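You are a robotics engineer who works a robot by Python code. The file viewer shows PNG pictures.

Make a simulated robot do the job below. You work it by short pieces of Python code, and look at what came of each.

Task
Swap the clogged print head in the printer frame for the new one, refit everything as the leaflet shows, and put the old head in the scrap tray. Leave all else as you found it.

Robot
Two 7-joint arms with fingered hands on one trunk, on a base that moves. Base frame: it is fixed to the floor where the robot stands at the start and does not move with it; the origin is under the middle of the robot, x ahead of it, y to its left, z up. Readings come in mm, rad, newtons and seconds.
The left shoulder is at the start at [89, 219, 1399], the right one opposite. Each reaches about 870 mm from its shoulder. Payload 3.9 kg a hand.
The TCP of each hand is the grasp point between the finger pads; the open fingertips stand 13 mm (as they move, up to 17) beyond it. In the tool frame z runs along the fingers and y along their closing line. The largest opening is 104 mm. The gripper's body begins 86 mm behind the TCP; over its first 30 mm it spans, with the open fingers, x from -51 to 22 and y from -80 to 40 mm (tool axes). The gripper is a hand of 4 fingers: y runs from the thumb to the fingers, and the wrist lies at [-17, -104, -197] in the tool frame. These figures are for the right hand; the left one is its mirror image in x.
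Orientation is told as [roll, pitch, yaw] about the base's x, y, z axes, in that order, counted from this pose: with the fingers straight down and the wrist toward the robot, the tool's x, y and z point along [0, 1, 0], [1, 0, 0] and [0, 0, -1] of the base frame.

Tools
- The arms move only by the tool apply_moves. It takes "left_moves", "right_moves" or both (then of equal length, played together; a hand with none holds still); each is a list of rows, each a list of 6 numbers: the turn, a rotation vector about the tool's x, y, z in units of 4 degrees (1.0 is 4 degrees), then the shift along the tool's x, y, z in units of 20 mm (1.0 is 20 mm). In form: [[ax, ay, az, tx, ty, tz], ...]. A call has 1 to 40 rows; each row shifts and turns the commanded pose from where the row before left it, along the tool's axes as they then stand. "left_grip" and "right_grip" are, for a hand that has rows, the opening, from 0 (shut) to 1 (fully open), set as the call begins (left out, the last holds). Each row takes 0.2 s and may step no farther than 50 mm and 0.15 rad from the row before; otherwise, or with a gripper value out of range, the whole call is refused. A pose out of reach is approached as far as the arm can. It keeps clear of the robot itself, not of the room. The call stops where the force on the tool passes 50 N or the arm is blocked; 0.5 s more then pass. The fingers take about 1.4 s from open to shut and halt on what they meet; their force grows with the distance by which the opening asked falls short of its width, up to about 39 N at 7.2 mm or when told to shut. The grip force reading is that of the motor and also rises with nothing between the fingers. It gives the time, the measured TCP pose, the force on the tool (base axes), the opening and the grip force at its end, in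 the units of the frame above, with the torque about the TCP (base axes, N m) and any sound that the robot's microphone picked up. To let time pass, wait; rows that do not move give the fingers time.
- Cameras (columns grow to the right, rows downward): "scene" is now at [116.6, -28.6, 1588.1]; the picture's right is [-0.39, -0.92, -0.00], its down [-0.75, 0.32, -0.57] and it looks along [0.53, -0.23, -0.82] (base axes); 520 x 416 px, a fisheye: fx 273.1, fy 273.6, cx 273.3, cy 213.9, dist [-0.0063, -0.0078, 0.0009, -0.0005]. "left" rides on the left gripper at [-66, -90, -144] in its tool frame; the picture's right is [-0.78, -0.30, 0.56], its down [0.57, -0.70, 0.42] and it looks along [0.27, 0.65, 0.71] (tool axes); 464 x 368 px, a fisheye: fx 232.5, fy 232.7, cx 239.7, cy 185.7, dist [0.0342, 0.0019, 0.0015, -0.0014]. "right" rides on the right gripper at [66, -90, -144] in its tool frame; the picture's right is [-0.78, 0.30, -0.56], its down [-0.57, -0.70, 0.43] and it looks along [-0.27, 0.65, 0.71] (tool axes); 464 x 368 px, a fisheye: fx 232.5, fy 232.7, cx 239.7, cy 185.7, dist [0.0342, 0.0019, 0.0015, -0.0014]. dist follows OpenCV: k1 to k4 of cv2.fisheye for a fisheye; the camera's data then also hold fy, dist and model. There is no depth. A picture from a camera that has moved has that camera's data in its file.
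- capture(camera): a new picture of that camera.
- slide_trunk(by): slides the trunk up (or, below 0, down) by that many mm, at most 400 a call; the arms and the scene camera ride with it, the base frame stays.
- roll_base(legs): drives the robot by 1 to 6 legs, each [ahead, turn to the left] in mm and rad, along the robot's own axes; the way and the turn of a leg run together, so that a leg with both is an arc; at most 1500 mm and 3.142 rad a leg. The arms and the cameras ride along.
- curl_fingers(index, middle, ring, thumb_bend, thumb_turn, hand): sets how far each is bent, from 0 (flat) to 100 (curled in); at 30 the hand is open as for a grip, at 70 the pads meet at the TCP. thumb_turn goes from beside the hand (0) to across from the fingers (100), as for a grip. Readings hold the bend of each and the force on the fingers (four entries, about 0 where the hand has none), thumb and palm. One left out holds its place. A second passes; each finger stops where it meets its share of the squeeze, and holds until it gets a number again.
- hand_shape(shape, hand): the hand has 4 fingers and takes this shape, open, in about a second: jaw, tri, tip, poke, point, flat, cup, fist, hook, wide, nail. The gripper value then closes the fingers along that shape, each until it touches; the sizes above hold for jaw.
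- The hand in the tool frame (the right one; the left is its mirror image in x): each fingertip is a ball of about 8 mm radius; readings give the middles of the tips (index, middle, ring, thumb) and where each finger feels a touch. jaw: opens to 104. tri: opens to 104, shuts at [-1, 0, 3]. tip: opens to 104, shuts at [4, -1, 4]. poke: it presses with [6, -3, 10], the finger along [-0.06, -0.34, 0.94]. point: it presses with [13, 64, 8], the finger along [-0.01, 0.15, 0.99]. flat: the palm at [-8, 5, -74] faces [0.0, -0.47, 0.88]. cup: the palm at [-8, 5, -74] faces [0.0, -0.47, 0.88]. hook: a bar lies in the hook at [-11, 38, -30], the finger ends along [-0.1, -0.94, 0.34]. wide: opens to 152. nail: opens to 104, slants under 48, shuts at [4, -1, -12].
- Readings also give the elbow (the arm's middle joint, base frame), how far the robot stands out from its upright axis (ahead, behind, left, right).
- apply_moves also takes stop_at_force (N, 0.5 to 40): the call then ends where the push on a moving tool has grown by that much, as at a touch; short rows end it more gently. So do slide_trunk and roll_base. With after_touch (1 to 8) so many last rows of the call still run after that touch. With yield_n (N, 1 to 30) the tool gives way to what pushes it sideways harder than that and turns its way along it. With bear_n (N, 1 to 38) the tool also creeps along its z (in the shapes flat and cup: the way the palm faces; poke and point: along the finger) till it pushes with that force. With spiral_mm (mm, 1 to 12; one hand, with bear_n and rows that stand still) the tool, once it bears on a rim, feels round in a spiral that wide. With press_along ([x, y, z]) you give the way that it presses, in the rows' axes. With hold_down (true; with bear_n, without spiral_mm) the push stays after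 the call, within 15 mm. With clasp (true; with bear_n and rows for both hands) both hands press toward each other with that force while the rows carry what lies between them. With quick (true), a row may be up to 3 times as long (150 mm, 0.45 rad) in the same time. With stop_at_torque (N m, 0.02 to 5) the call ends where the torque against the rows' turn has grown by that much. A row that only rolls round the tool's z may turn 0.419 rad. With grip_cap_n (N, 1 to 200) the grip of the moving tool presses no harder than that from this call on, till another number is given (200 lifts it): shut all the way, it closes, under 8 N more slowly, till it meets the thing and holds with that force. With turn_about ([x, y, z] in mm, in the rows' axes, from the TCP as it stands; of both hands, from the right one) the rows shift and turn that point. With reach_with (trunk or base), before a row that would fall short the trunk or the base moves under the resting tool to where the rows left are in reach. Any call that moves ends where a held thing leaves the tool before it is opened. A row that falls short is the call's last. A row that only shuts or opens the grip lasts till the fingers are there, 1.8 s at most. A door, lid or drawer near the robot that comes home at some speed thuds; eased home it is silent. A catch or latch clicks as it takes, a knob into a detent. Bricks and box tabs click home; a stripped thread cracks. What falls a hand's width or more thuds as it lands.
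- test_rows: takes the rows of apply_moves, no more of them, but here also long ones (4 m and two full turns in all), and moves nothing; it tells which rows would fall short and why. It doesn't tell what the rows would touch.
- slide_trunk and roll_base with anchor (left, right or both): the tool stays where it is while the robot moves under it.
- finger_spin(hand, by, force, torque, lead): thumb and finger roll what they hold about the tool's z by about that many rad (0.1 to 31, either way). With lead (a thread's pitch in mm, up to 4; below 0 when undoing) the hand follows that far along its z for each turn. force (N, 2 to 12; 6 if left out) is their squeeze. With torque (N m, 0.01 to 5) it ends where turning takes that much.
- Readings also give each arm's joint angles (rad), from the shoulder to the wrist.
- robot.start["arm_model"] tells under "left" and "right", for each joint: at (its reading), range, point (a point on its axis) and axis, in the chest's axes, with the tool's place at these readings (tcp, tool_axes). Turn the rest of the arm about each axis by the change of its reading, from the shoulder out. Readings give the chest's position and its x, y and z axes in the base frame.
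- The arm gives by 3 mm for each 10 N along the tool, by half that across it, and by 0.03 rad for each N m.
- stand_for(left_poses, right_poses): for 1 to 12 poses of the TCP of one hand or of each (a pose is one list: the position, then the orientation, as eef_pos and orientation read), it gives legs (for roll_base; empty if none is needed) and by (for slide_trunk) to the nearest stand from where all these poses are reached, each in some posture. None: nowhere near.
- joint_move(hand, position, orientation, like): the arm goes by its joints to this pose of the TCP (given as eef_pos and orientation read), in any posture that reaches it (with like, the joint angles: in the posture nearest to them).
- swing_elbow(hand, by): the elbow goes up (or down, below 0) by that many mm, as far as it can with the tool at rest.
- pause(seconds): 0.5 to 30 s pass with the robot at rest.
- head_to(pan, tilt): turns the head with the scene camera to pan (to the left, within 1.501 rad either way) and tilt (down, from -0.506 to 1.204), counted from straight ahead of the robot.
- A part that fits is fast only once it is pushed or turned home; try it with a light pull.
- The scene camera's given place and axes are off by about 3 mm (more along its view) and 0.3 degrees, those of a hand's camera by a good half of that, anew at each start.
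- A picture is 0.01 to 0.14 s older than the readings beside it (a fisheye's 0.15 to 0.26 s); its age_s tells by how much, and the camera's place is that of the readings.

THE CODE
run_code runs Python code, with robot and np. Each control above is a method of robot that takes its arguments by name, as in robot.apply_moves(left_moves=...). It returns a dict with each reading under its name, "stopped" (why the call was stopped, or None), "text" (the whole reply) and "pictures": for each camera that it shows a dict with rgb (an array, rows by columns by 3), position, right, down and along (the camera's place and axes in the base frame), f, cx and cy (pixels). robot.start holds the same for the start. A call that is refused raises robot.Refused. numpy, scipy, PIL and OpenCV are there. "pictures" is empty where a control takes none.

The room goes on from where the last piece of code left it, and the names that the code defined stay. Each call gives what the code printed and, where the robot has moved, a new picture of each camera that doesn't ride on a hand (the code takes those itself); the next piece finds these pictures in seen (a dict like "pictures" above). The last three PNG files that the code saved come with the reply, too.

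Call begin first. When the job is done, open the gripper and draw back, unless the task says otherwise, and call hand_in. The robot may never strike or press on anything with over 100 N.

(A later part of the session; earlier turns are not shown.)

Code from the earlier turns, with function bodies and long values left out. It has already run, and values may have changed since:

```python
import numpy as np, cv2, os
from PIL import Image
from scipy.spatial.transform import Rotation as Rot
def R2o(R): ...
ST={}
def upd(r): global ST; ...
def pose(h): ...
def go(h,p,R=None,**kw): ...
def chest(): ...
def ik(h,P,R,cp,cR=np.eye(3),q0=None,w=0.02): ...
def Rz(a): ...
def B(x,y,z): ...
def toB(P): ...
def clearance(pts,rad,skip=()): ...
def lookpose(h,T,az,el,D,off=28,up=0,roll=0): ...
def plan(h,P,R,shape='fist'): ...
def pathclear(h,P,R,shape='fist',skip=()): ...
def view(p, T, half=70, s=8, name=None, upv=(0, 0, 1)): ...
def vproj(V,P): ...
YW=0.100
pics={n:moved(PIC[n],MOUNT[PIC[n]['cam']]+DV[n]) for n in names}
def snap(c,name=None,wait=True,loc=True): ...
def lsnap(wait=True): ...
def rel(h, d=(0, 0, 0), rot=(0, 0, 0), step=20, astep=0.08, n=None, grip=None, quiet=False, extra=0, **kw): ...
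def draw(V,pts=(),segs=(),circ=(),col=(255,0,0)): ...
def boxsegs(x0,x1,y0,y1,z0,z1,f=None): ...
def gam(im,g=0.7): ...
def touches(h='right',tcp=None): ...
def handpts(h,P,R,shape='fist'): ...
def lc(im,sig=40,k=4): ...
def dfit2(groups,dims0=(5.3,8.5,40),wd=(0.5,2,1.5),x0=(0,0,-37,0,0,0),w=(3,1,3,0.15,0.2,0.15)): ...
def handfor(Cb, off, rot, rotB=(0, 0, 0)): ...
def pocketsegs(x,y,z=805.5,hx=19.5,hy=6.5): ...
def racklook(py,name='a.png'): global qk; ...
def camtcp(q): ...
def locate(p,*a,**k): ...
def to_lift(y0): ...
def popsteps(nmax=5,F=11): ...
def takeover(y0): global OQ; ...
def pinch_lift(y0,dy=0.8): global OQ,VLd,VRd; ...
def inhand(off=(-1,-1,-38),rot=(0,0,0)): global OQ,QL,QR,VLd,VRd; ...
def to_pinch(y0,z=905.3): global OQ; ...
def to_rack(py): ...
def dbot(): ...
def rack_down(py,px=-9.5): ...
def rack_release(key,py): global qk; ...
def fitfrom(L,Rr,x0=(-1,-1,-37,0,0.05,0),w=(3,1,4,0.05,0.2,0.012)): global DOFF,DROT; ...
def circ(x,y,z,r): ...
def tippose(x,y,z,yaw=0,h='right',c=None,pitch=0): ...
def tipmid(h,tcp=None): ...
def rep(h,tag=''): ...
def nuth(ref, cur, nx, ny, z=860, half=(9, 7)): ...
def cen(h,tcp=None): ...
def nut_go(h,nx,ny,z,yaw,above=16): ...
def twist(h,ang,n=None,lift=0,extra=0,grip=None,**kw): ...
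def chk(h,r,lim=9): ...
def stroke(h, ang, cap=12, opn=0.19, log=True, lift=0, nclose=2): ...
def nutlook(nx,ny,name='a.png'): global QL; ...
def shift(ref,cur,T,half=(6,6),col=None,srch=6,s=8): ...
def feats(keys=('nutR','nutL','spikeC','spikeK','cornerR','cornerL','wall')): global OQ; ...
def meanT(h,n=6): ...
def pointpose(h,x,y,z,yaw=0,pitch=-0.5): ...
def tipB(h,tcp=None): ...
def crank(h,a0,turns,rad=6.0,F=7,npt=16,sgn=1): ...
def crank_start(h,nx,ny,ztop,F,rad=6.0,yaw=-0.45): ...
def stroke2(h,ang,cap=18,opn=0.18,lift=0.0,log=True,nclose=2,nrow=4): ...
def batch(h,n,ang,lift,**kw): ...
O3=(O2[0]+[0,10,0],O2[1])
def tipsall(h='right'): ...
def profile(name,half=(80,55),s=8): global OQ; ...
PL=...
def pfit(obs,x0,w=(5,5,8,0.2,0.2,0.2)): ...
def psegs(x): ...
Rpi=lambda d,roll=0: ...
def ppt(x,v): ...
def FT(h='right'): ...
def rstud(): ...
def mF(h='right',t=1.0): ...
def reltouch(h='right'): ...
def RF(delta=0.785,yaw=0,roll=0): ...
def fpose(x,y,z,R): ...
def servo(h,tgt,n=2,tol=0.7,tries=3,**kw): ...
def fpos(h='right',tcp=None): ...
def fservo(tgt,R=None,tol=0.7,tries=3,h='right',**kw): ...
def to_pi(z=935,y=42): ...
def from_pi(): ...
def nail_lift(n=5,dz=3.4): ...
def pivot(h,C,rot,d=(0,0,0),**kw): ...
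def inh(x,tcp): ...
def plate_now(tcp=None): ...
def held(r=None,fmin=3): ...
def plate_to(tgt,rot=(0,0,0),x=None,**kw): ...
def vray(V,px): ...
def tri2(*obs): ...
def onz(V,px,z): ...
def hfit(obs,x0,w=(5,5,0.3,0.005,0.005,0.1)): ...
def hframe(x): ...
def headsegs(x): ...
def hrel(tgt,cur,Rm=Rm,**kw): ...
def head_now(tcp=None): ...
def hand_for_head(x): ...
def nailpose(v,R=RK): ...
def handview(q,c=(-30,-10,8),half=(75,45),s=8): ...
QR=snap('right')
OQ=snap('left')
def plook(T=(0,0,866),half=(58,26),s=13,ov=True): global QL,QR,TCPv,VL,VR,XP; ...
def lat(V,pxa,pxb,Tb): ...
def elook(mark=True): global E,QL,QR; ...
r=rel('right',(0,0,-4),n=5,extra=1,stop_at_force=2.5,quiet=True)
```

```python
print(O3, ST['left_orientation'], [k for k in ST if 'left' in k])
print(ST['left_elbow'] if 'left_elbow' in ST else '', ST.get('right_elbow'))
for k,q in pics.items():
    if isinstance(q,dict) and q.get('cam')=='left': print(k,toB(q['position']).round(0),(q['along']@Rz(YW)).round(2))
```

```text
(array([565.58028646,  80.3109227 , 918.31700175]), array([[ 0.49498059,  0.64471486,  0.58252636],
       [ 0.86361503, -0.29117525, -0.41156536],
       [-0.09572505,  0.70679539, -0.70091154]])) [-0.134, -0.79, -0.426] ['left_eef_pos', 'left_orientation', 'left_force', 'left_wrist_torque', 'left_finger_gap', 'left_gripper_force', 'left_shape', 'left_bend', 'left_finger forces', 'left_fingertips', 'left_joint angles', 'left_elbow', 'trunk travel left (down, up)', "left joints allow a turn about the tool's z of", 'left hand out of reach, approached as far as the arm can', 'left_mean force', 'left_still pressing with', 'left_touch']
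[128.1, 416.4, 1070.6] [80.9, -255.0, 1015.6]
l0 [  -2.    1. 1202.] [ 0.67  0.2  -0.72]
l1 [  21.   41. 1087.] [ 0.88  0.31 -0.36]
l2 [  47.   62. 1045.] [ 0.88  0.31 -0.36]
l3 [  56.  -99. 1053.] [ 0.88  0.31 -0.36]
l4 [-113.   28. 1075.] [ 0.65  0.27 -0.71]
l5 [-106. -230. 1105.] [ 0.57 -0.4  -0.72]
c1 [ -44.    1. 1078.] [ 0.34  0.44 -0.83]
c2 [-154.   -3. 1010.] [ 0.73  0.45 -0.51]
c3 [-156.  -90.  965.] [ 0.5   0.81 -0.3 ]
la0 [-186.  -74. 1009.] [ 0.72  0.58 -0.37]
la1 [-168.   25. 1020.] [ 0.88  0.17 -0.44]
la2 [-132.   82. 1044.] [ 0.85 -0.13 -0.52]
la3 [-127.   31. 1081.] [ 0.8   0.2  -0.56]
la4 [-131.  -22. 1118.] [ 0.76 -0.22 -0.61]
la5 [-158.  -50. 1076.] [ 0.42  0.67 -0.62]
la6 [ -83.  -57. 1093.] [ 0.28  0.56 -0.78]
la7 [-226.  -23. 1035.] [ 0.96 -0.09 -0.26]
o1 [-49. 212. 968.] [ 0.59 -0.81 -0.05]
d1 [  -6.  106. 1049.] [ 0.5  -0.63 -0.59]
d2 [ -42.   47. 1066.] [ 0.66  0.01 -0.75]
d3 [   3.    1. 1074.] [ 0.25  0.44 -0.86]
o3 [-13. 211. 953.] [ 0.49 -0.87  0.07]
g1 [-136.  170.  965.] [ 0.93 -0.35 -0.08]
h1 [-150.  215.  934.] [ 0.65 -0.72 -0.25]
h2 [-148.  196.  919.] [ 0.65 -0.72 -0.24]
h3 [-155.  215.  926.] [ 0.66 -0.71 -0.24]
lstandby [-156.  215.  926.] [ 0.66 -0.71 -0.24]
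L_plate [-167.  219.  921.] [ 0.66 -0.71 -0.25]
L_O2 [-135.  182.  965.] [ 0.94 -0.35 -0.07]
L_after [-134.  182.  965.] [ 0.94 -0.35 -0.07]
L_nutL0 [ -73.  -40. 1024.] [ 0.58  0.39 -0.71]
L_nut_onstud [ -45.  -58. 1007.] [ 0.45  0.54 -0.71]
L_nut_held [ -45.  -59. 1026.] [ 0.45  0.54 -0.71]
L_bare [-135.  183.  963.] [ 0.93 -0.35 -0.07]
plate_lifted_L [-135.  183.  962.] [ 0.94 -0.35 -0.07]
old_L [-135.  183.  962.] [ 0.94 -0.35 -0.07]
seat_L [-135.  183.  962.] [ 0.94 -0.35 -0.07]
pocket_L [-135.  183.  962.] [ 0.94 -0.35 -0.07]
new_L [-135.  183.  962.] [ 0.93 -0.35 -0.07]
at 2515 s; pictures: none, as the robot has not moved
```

```python
def handgap(Pl,Rl,Pr=None,Rr=None):
    if Pr is None: Pr,Rr=pose('right')
    a,ra=handpts('left',Pl,Rl,'fist');b,rb=handpts('right',Pr,Rr,'fist')
    a=np.vstack([a,Pl]);ra=np.r_[ra,22];b=np.vstack([b,Pr]);rb=np.r_[rb,22]
    return float((np.linalg.norm(a[:,None]-b[None],axis=2)-ra[:,None]-rb[None]).min())
cp,cR=chest()
print('now',handgap(*pose('left')))
out=[]
for az in(-80,-90,-100):
  for el in(45,55):
    for D in (170,200):
      for off,up in((28,0),(38,0),(28,-15),(35,-20),(35,15)):
        for roll in(-40,-20,0,20,40):
            P,R=lookpose('left',B(1,5,862),az,el,D,off,up,roll)
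            c=clearance(*handpts('left',P,R,'fist'));g=handgap(P,R)
            c2=clearance(P[None],np.array([22.]))
            if min(c[1],c2[1])<20 or g<22: continue
            q,e,mg,pts=ik('left',P,R,cp,cR)
            if e<1 and mg.min()>0.1:
                ang=np.linalg.norm(Rot.from_matrix(pose('left')[1].T@R).as_rotvec())
                out.append((round(ang,2),az,el,D,off,up,roll,toB(P).round(0).tolist(),c,c2,round(g),round(mg.min(),2)))
out.sort()
for o in out[:25]:print(o)
```

```text
now 67.07962085430435
(np.float64(0.87), -80, 55, 200, 38, 0, 40, [106.0, 22.0, 933.0], ('carr', 42), ('carr', 21), 83, np.float64(0.43))
(np.float64(0.9), -90, 45, 200, 38, 0, 40, [107.0, 16.0, 932.0], ('carr', 41), ('carr', 21), 82, np.float64(0.42))
(np.float64(0.91), -80, 45, 200, 35, -20, 20, [60.0, -11.0, 957.0], ('carr', 63), ('carr', 36), 62, np.float64(0.4))
(np.float64(0.91), -80, 45, 200, 35, 15, 40, [116.0, 60.0, 922.0], ('carr', 28), ('carr', 21), 79, np.float64(0.25))
(np.float64(0.96), -80, 55, 200, 35, -20, 20, [63.0, -26.0, 951.0], ('carr', 62), ('carr', 30), 70, np.float64(0.48))
(np.float64(1.0), -90, 55, 200, 38, 0, 40, [107.0, 4.0, 933.0], ('carr', 42), ('carr', 22), 87, np.float64(0.48))
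(np.float64(1.02), -90, 45, 200, 35, 15, 40, [124.0, 40.0, 922.0], ('carr', 30), ('back', 27), 85, np.float64(0.36))
(np.float64(1.05), -100, 45, 200, 38, 0, 40, [107.0, -2.0, 932.0], ('carr', 41), ('carr', 21), 87, np.float64(0.42))
(np.float64(1.05), -80, 55, 200, 35, 15, 40, [118.0, 50.0, 927.0], ('carr', 32), ('carr', 25), 83, np.float64(0.43))
(np.float64(1.08), -90, 45, 200, 35, -20, 20, [57.0, -21.0, 957.0], ('carr', 63), ('carr', 36), 67, np.float64(0.43))
(np.float64(1.12), -90, 55, 200, 35, -20, 20, [57.0, -37.0, 951.0], ('carr', 62), ('carr', 30), 69, np.float64(0.45))
(np.float64(1.14), -100, 45, 200, 35, 15, 40, [128.0, 18.0, 922.0], ('carr', 32), ('back', 30), 90, np.float64(0.39))
(np.float64(1.14), -100, 55, 200, 38, 0, 40, [105.0, -15.0, 933.0], ('carr', 42), ('carr', 21), 91, np.float64(0.4))
(np.float64(1.15), -90, 55, 200, 35, 15, 40, [124.0, 29.0, 927.0], ('carr', 33), ('carr', 30), 88, np.float64(0.44))
(np.float64(1.17), -80, 45, 200, 28, -15, 20, [39.0, -15.0, 941.0], ('carr', 48), ('carr', 20), 40, np.float64(0.37))
(np.float64(1.21), -80, 45, 170, 35, -20, 40, [34.0, -47.0, 946.0], ('carr', 49), ('carr', 25), 45, np.float64(0.26))
(np.float64(1.21), -80, 45, 200, 35, -20, 40, [30.0, -26.0, 967.0], ('carr', 70), ('carr', 46), 53, np.float64(0.28))
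(np.float64(1.25), -100, 45, 200, 35, -20, 20, [51.0, -30.0, 957.0], ('carr', 63), ('carr', 36), 66, np.float64(0.39))
(np.float64(1.26), -80, 55, 200, 35, -20, 40, [33.0, -43.0, 959.0], ('carr', 66), ('carr', 38), 57, np.float64(0.39))
(np.float64(1.27), -100, 55, 200, 35, 15, 40, [126.0, 7.0, 927.0], ('carr', 33), ('carr', 32), 93, np.float64(0.34))
(np.float64(1.29), -100, 55, 200, 35, -20, 20, [49.0, -46.0, 951.0], ('carr', 62), ('carr', 30), 67, np.float64(0.39))
(np.float64(1.33), -90, 45, 200, 28, -15, 20, [35.0, -21.0, 941.0], ('carr', 48), ('carr', 20), 40, np.float64(0.34))
(np.float64(1.37), -90, 45, 170, 35, -20, 40, [24.0, -52.0, 946.0], ('carr', 49), ('carr', 25), 43, np.float64(0.31))
(np.float64(1.37), -90, 45, 200, 35, -20, 40, [24.0, -31.0, 967.0], ('carr', 70), ('carr', 46), 51, np.float64(0.32))
(np.float64(1.42), -90, 55, 200, 35, -20, 40, [24.0, -48.0, 959.0], ('carr', 66), ('carr', 38), 55, np.float64(0.35))
at 2515 s; pictures: none, as the robot has not moved
```

```python
O4=lookpose('left',B(1,5,862),-83,47,200,35,-20,20)
def lpath(P,R):
    p0,Ra=pose('left');rv=Rot.from_matrix(Ra.T@R).as_rotvec()
    return pathclear('left',P,R),round(min(handgap(p0+(P-p0)*s,Ra@Rot.from_rotvec(rv*s).as_matrix()) for s in np.linspace(0,1,12)))
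plan('left',*O4)
r=rel('left',(5,0,45),step=12,quiet=True);rep('left')
c=lpath(*O4);print(c)
if c[0][1]>25 and c[1]>25:
    go('left',*O4,step=12,astep=0.06);rep('left');rep('right')
    OQ3=OQ;OQ=snap('left')
    Image.fromarray(OQ['rgb']).resize((928,736),Image.LANCZOS).save('b.png')
    elook()
```

```text
[605. -75. 956.] [ 0.16 -0.64 -1.55] ('carr', 64) ik 0.0 [ 1.44  0.77 -1.9   1.5  -2.41 -0.54 -2.55] mg 0.45 5 elb [ 458.  333. 1294.]
 B [ 39.7 142.2 961. ] yaw -0.53 F [-0.4  0.4 -0.1] Tz 0.0 gap 5.8 ff [4.6, 4.6, 0.0, 0.0, 6.7] [] 
(('carr', 64), 53)
left t 2519.8 pos [606.6, -73.6, 957.2] ori [0.154, -0.639, -1.548] F [0.9, 0.3, 0.7] T [-0.01, -0.02, -0.01] gap 7.2 gf 8.5 stopped None
 B [ 61.4 -16.1 957.2] yaw -1.65 F [0.9 0.2 0.7] Tz -0.01 gap 7.2 ff [5.1, 4.4, 0.0, 0.0, 6.7] [] 
 B [ -8.6  40.6 878.6] yaw -0.45 F [ 0.3 -0.1 -0.7] Tz 0.0 gap 3.4 ff [4.5, 0.1, 0.1, 0.1, 4.9] [] 
locate left 16 near 1 med 0.09 dtcp [-1.  -1.   0.5] drot [ 0.0006  0.0008 -0.0019]
locate right 23 near 2 med 0.19 dtcp [ 0.5 -1.7  2.5] drot [ 0.0048 -0.001  -0.0046]
vis [ -8.5  40.7 880.1]
at 2521 s; pictures: scene, b.png, a.png
```

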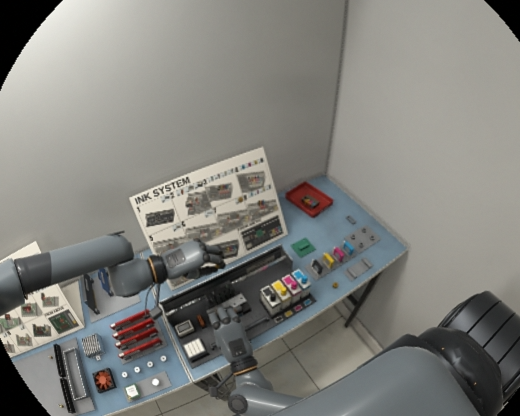

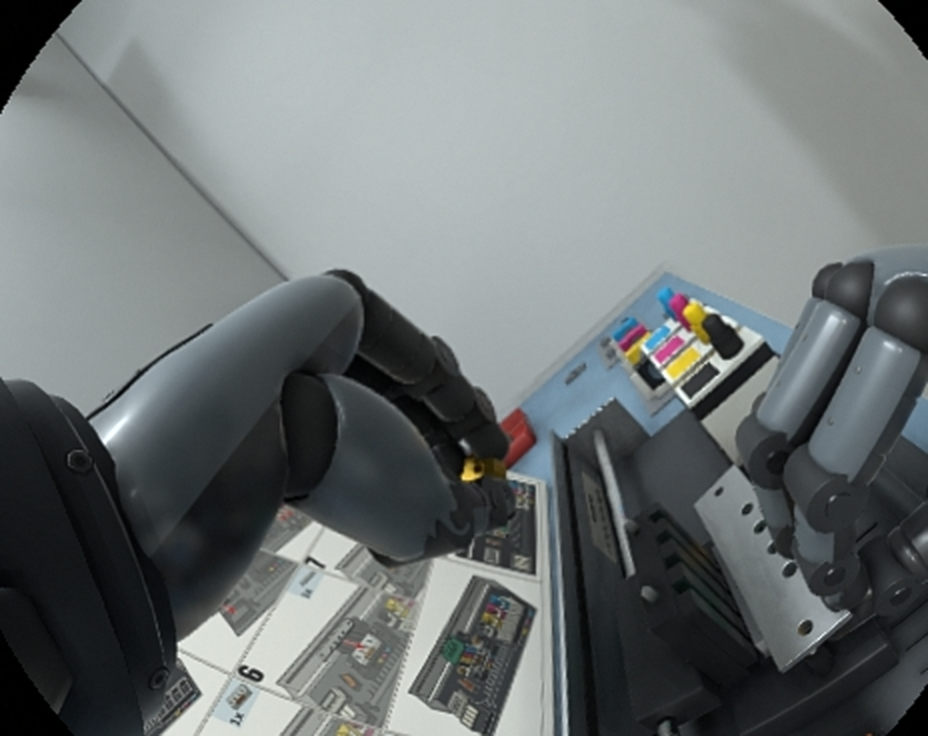

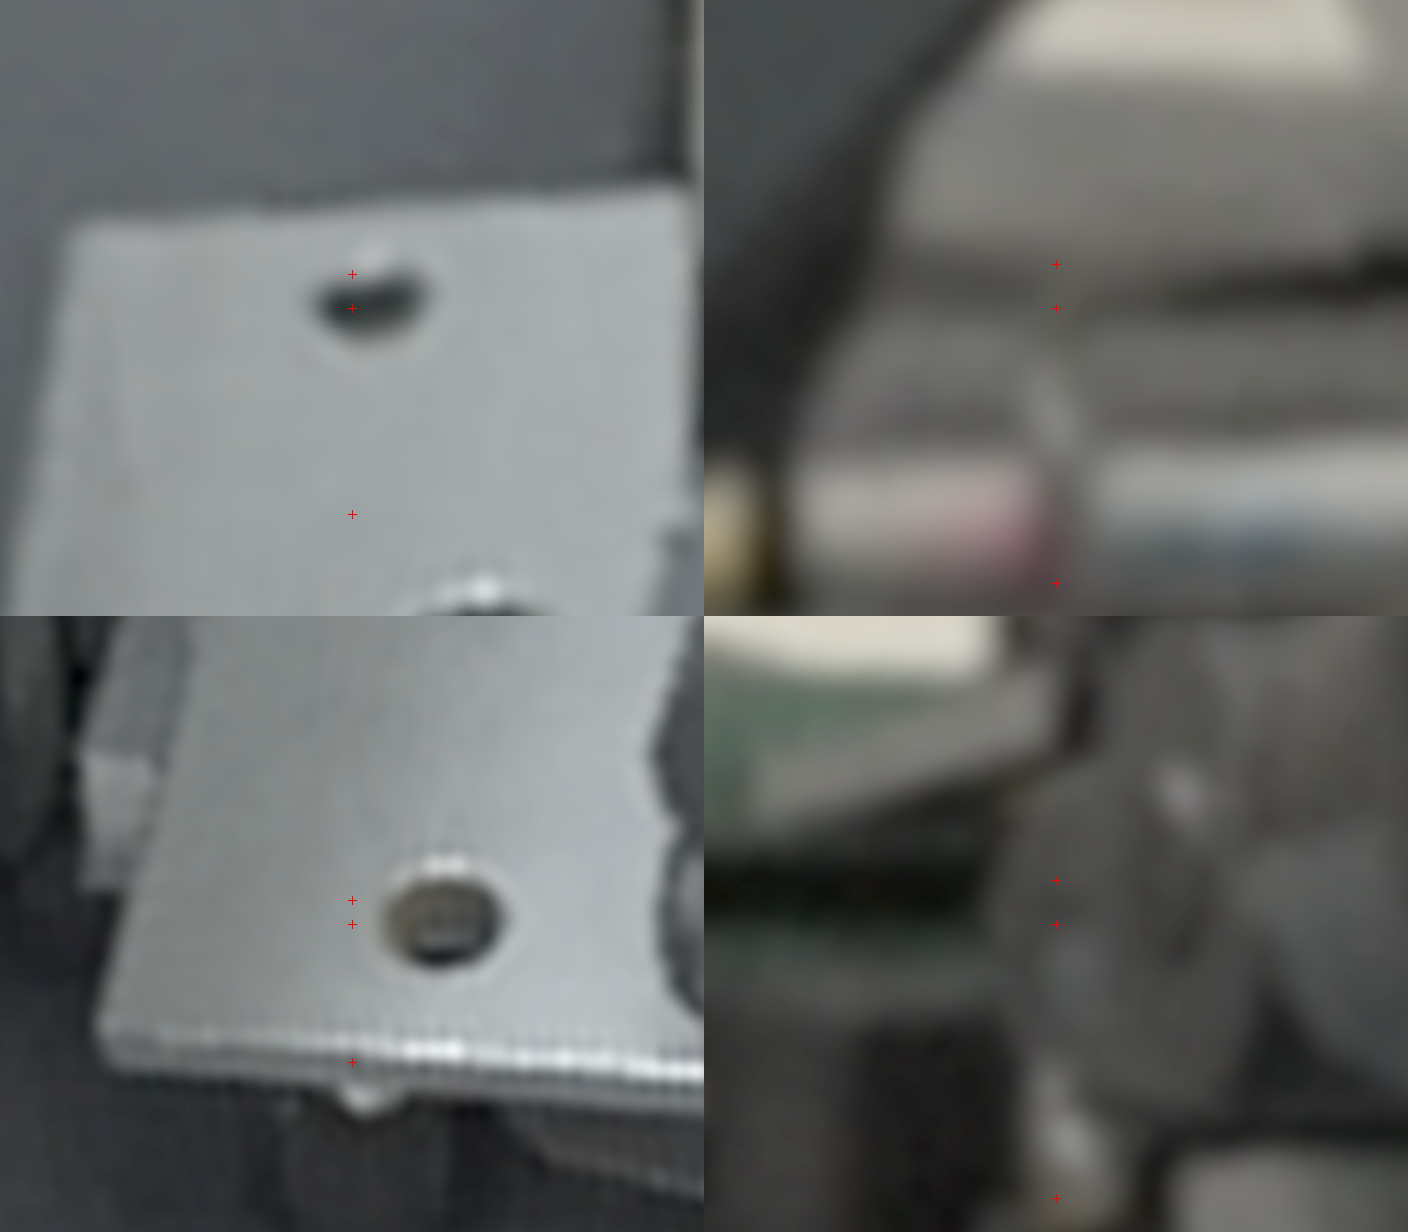

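```python
Ea=view(OQ3,B(1,-45,860.5),(16,14),22);Eb=view(OQ3,B(1,45,860.5),(16,14),22)
print(toB(OQ['position']))
print('hR',tri2((Ea,(348,245)),(E[0],(372,292))),'hL',tri2((Eb,(379,177)),(E[2],(445,296))),'BL',tri2((Eb,(35,174)),(E[2],(97,410))))
print('stud base L',tri2((Eb,(368,570)),(E[2],(365,460))))
xf=pfit([(Ea,{'hR':(348,245),'sC':(200,400)}),(Eb,{'hL':(379,177),'BL':(35,174)}),(E[0],{'hR':(372,292),'BR':(72,222),'FR':(688,187)}),(E[2],{'hL':(445,296),'BL':(97,410)})],XP)
print(ppt(xf,PL['hL']),ppt(xf,PL['hR']))
V=view(QL,B(1,0,858),(32,50),12);V['im']=gam(V['im'],0.7);sg,pt=psegs(xf);V2=dict(V);V2['im']=V['im'].copy()
draw(V2,pt,sg+boxsegs(21,39.5,-30,30,890.3,890.3,lambda v:B(*v))+boxsegs(-18,18,-30.5,29.5,847.6,847.6,lambda v:B(*v)))
Image.fromarray(np.hstack([V['im'],V2['im']])).save('a.png')
```

```text
[ -18.37346575  137.29840071 1010.96539288]
hR (array([ -0.4, -41.7, 864.6]), np.float64(0.4)) hL (array([ -4.2,  49.1, 870.1]), np.float64(0.4)) BL (array([  9.4,  56.8, 868.4]), np.float64(0.3))
stud base L (array([  0.3,  44.8, 846.8]), np.float64(0.1))
plate [ -2.36   3.85 867.31] [0.052 0.135 0.044] res [-0.6  0.2 -1.   0.2 -0.1  0.4 -0.1  0.1  0.2 -0.1  0.3 -0.   0.5 -0.4  0.4 -0.4  0.1 -0.5]
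[ -4.2  48.7 869.8] [ -0.5 -41.  864.9]
at 2521 s; pictures: a.png
```

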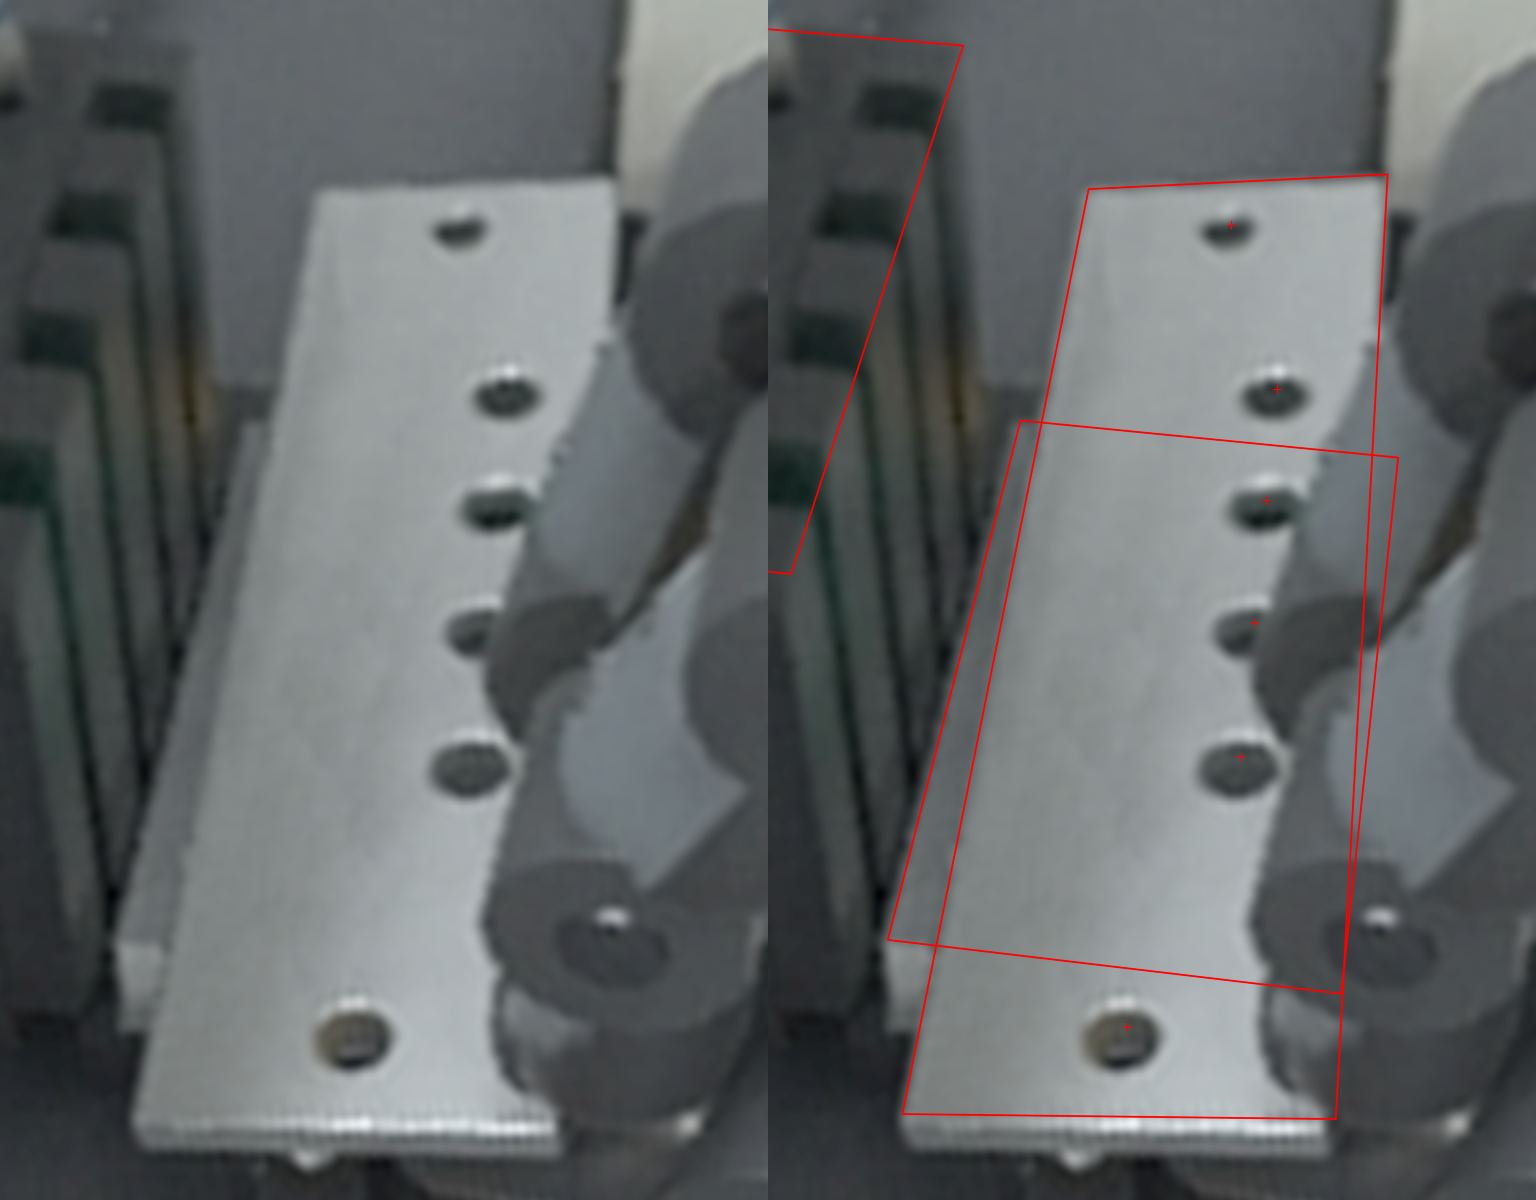

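```python
PL.update({'BLb':(14.2,52,-3),'FRb':(-14.2,-52,-3),'FLb':(-14.2,52,-3),'hRb':(0,-45,-3),'hLb':(0,45,-3)})
XF4=xf.copy();TCP4=QR['tcp'];KIN4=pose('right')
r=rel('right',(0,0,3.2),n=4,quiet=True); held(r)
r=pivot('right',(-0.5,-41.3,866),(0,-0.03,-0.024),(1.3,-3.9,0),n=4,extra=1); held(r); rep('right');print(reltouch())
def toplook(x=None):
    global QR,QL,TV
    QR=snap('right');QL=lsnap(False)
    TV=view(QL,B(1,0,858),(24,48),13);TV['im']=gam(TV['im'],0.7)
    a=view(QR,B(1,-45,860.5),(20,24),13);b=view(QR,B(1,45,860.5),(20,24),13)
    for V in(a,b):V['im']=gam(V['im'],0.7)
    global TA,TB;TA,TB=a,b
    if x is not None: sg,pt=psegs(x);draw(TV,pt,sg)
    Image.fromarray(np.hstack([TV['im'],np.vstack([a['im'],b['im']])])).save('a.png')
    print('vis',toB(QR['tcp'][0]).round(1),(R2o(QR['tcp'][1])-[0,0,YW]).round(3))
toplook()
for z in (861,864,867,870,873): print(z,np.round(vproj(TV,B(0.6,-45.1,z))),np.round(vproj(TV,B(0.4,44.9,z))))
```

```text
B [ -6.9  38.2 880.7] yaw -0.5 F [0.5 0.9 0. ] Tz 0.03 gap 3.4 ff [4.6, 0.0, 0.0, 0.0, 5.2] [] 
[[1.3, -4.5, 7.9], None, None, [0.9, 4.5, -3.5]]
locate right 23 near 2 med 0.14 dtcp [ 0.4 -0.5  1.4] drot [ 0.008 -0.001 -0.003]
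vis [ -6.1  36.8 883.1] [ 0.411 -1.165 -0.513]
861 [389. 222.] [ 225. 1101.]
864 [389. 195.] [ 223. 1076.]
867 [390. 167.] [ 222. 1050.]
870 [391. 139.] [ 221. 1023.]
873 [392. 110.] [220. 996.]
at 2523 s; pictures: scene, a.png
```

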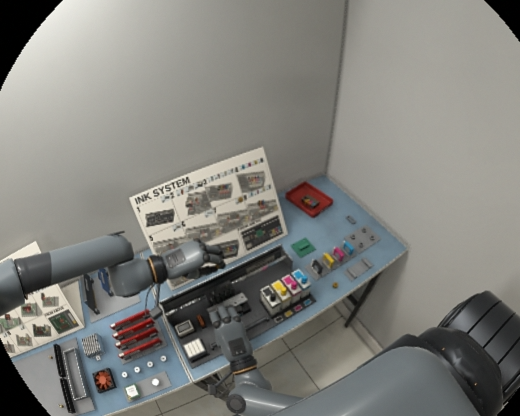

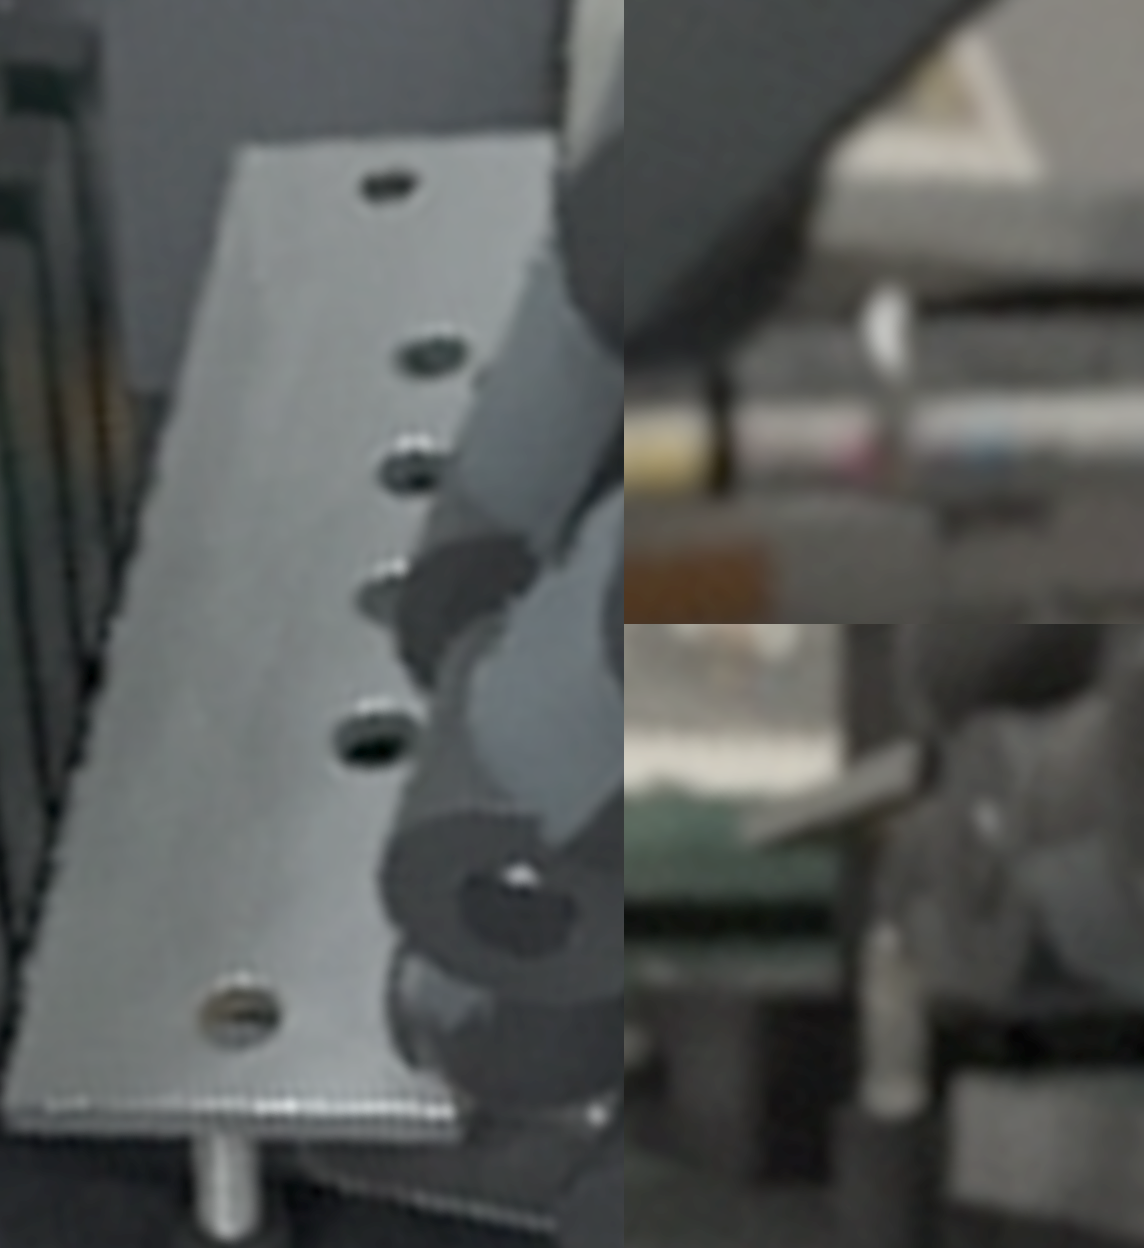

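```python
r=rel('right',(0,0,-4),n=5,extra=1,stop_at_force=2.5,quiet=True); rep('right');print(reltouch(),ST['right_fingertips'])
toplook()
```

```text
B [ -6.6  37.9 877.6] yaw -0.5 F [ 0.5 -0.3 -0.8] Tz -0.04 gap 3.4 ff [4.6, 0.0, 0.0, 0.0, 5.2] [] 
[[0.8, -3.6, 7.6], None, None, [0.9, 4.4, -3.8]] [[6.0, -8.1, -9.6], [-10.6, -7.0, -11.9], [-30.2, -7.5, -54.3], [1.1, -18.8, 4.3]]
locate right 23 near 2 med 0.17 dtcp [-0.2 -1.   1.8] drot [ 0.0059 -0.0007 -0.0017]
vis [ -5.5  36.5 879.6] [ 0.408 -1.166 -0.511]
at 2525 s; pictures: scene, a.png
```

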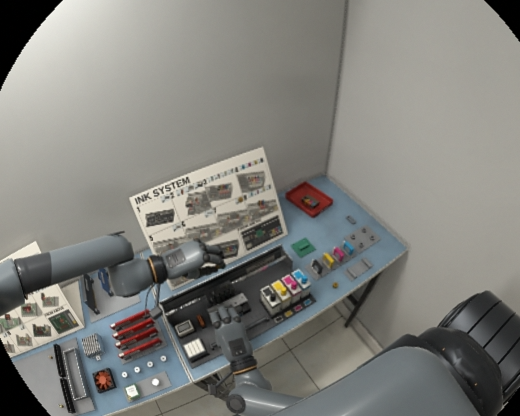

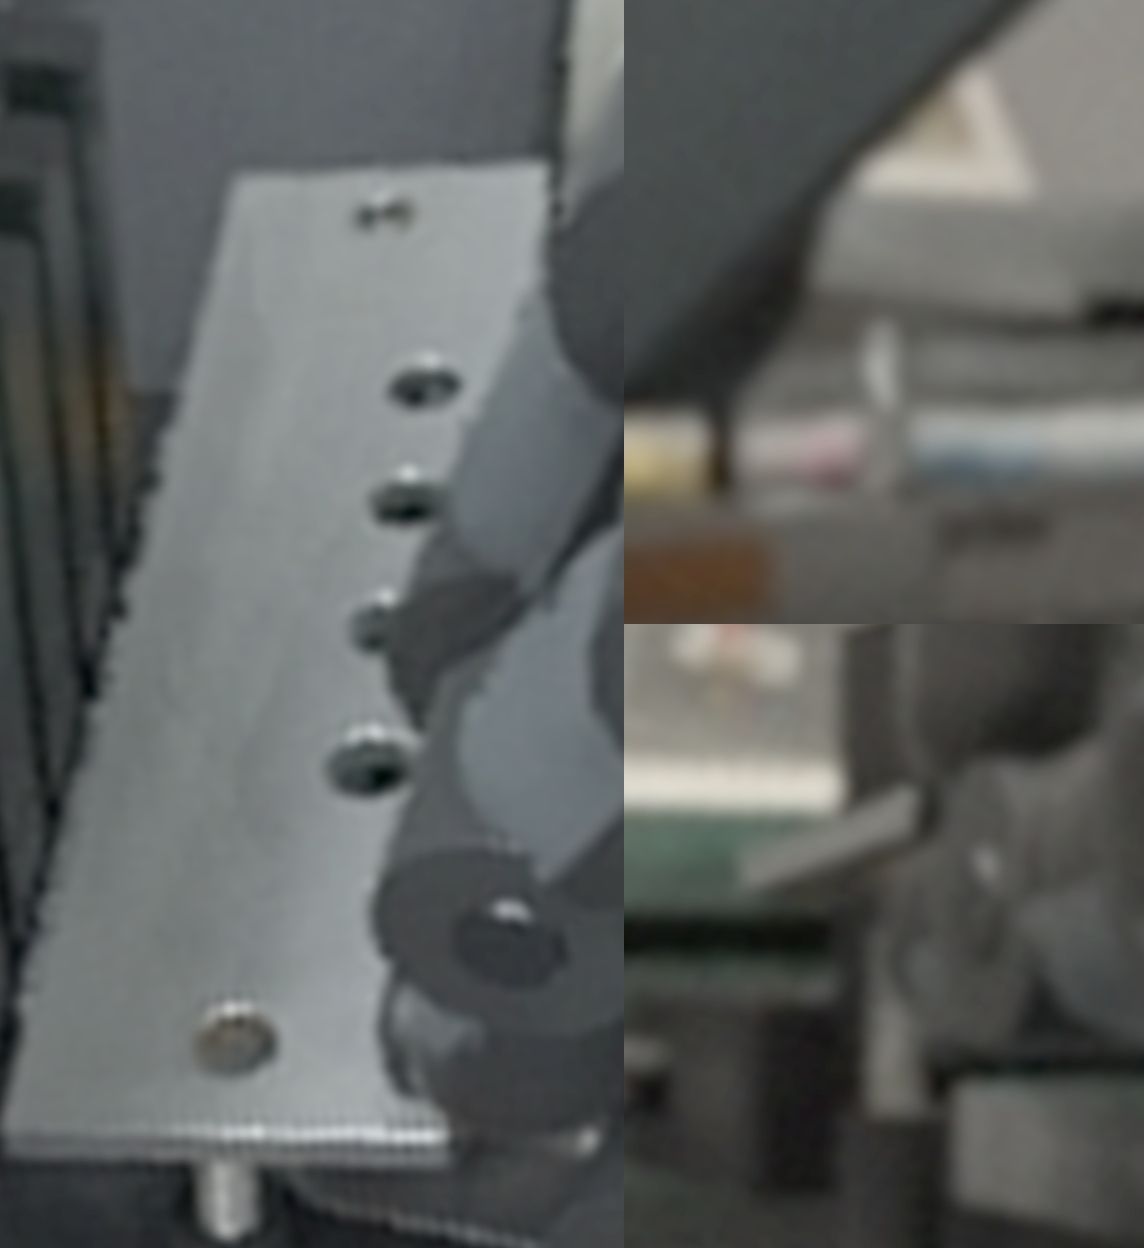

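```python
r=rel('right',(0,0,-3.5),n=5,extra=1,stop_at_force=2.5,quiet=True); rep('right');print(reltouch(),ST['right_fingertips'])
toplook()
```

```text
B [ -5.5  37.3 874.3] yaw -0.5 F [ 0.8  0.3 -0.1] Tz 0.0 gap 3.4 ff [4.6, 0.0, 0.0, 0.1, 5.2] [] 
[[1.0, -4.0, 7.9], None, None, [0.8, 5.1, -2.8]] [[6.0, -8.1, -9.6], [-10.6, -7.0, -11.9], [-30.2, -7.5, -54.3], [1.1, -18.8, 4.3]]
locate right 23 near 2 med 0.21 dtcp [ 0.1 -0.2  2.6] drot [ 0.0052  0.0008 -0.002 ]
vis [ -5.6  36.9 876.2] [ 0.41  -1.165 -0.512]
at 2528 s; pictures: scene, a.png
```

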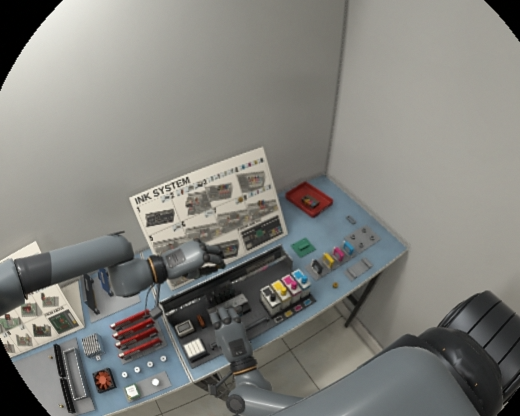

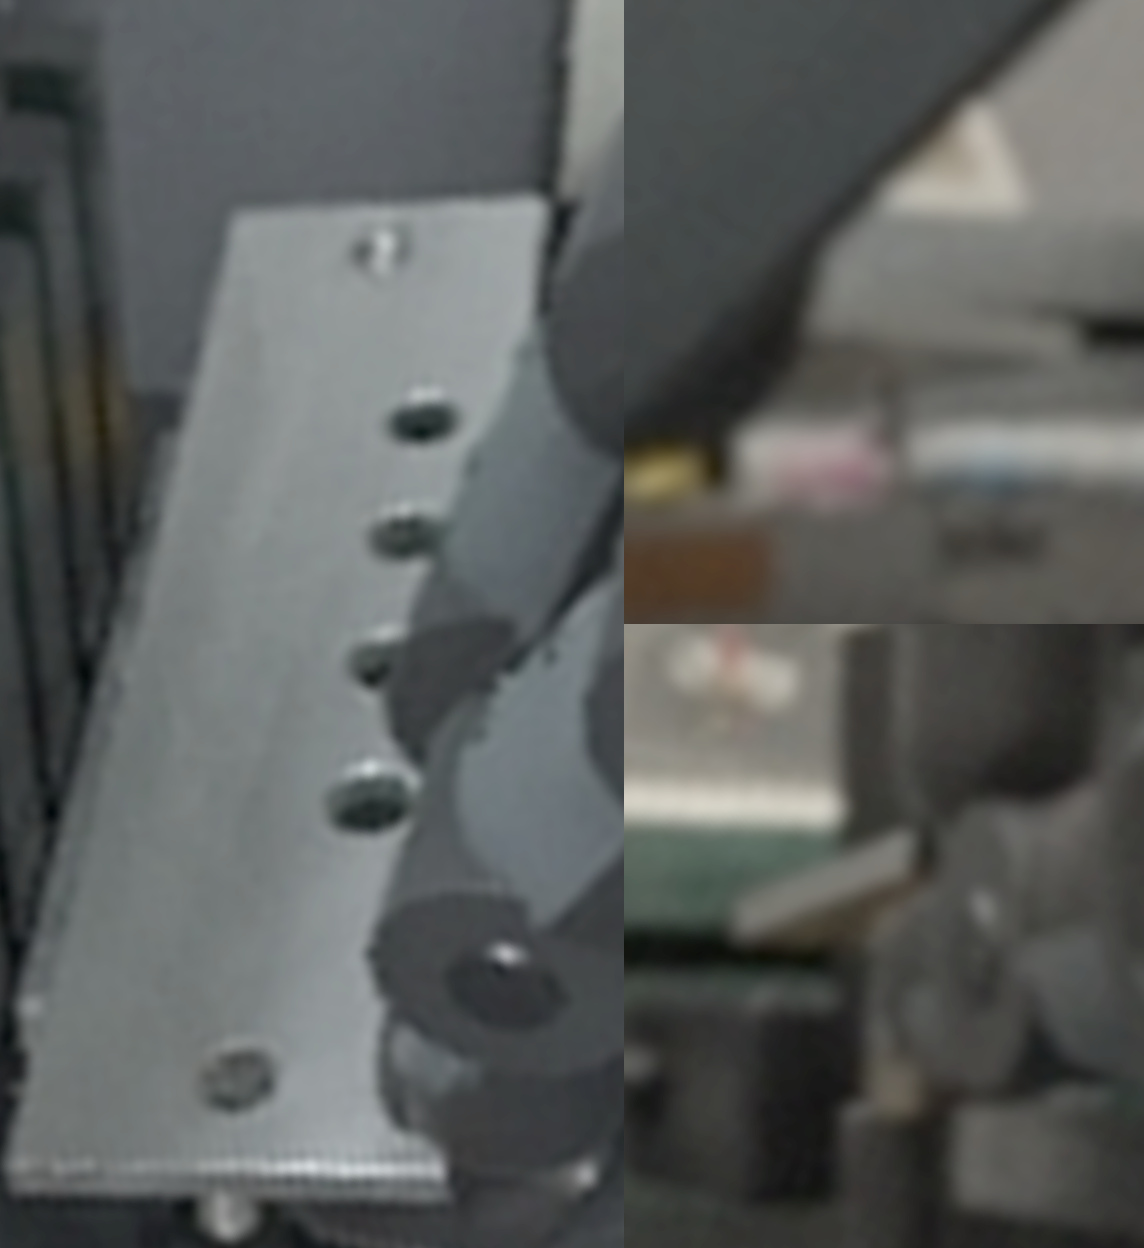

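```python
r=rel('right',(0.2,0,-3.0),n=5,extra=1,stop_at_force=2.5,quiet=True); rep('right');print(reltouch(),ST['right_fingertips'])
toplook()
```

```text
B [ -5.9  37.1 872.5] yaw -0.5 F [-0.5 -0.2  0.8] Tz -0.02 gap 3.7 ff [5.6, 0.0, 0.0, 0.0, 7.5] [] 
[[0.2, -4.3, 7.2], None, None, [1.8, 3.4, -1.9]] [[6.1, -7.3, -9.2], [-10.6, -7.0, -11.9], [-30.2, -7.5, -54.3], [1.1, -18.8, 4.3]]
locate right 21 near 0 med 0.17 dtcp [ 0.8 -1.1  1.4] drot [ 0.0053 -0.0023 -0.0029]
vis [ -4.8  36.7 873.2] [ 0.412 -1.167 -0.513]
at 2529 s; pictures: scene, a.png
```

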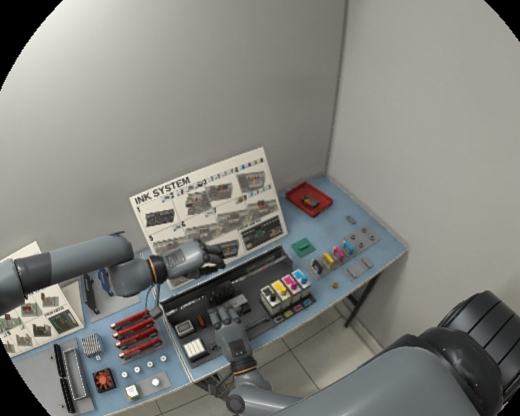

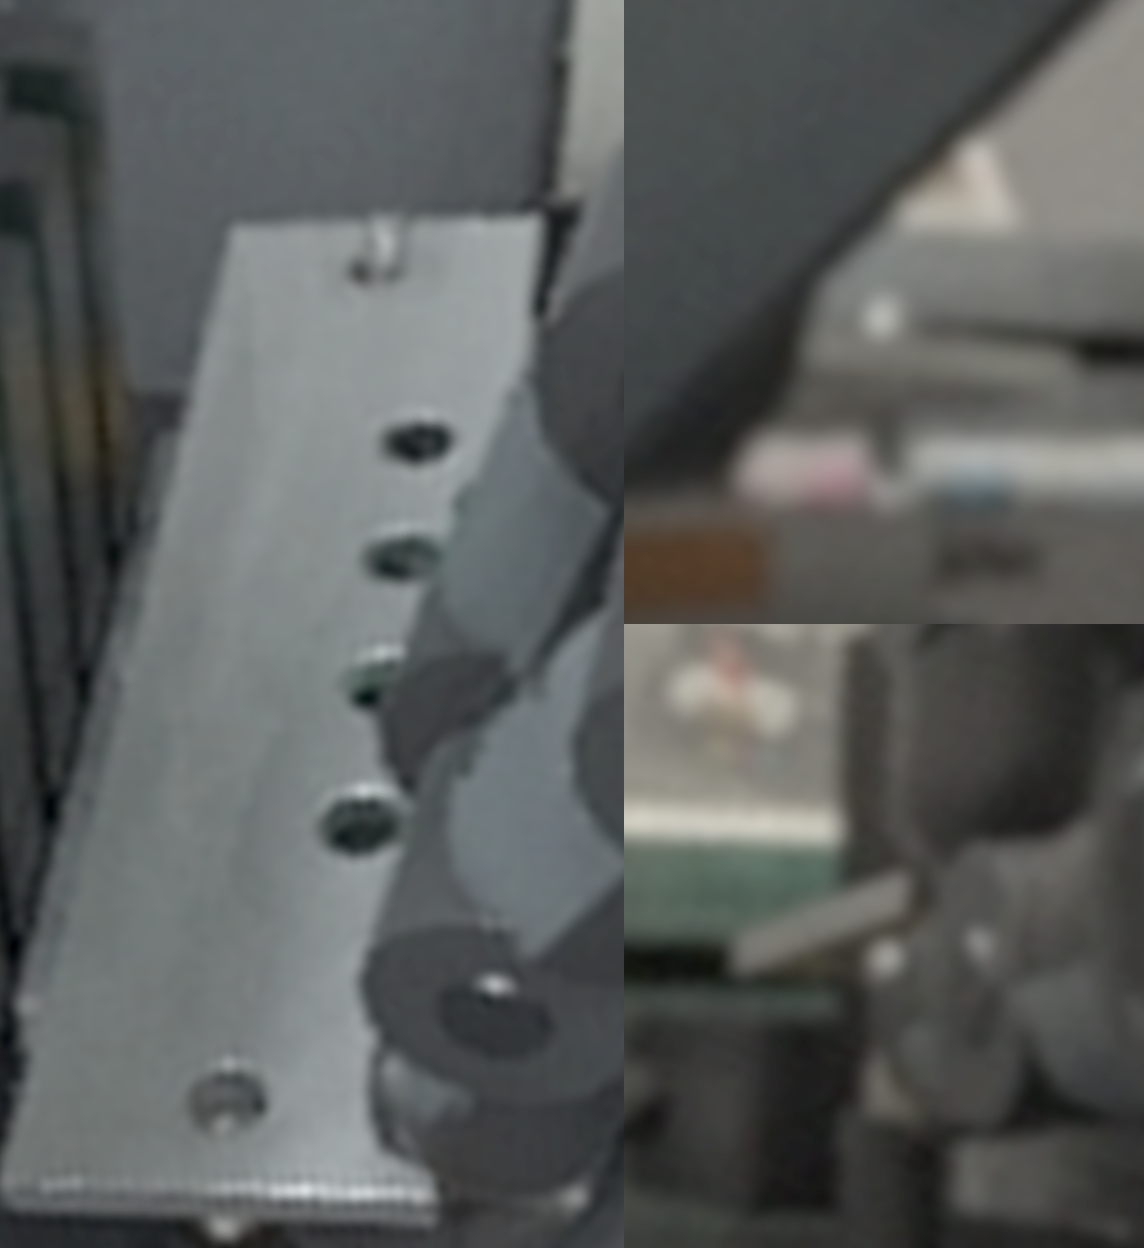

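```python
r=upd(robot.curl_fingers(thumb_bend=61,hand='right'));rep('right');print(reltouch(),ST['right_fingertips'],ST['right_bend'],touches())
toplook()
```

```text
B [ -5.9  37.2 871.3] yaw -0.5 F [ 1.3 -0.5 -0.3] Tz 0.01 gap 12.7 ff [0.0, 0.0, 0.1, 0.0, 0.3] [] 
[[-0.1, -1.8, 9.7], None, None, [3.1, 15.2, -0.4]] [[5.9, -10.3, -12.1], [-10.6, -7.0, -11.9], [-30.2, -7.5, -54.3], [-1.1, -31.6, 3.5]] [79.0, 78.0, 95.0, 60.0, 100.0] [[-11.6, 45.3, 861.9], None, None, [-8.4, 42.1, 855.4]]
locate right 22 near 0 med 0.2 dtcp [-0.1 -0.5  1.3] drot [ 0.0055 -0.0021 -0.0041]
vis [ -5.6  36.5 872.4] [ 0.415 -1.168 -0.517]
at 2531 s; pictures: scene, a.png
```

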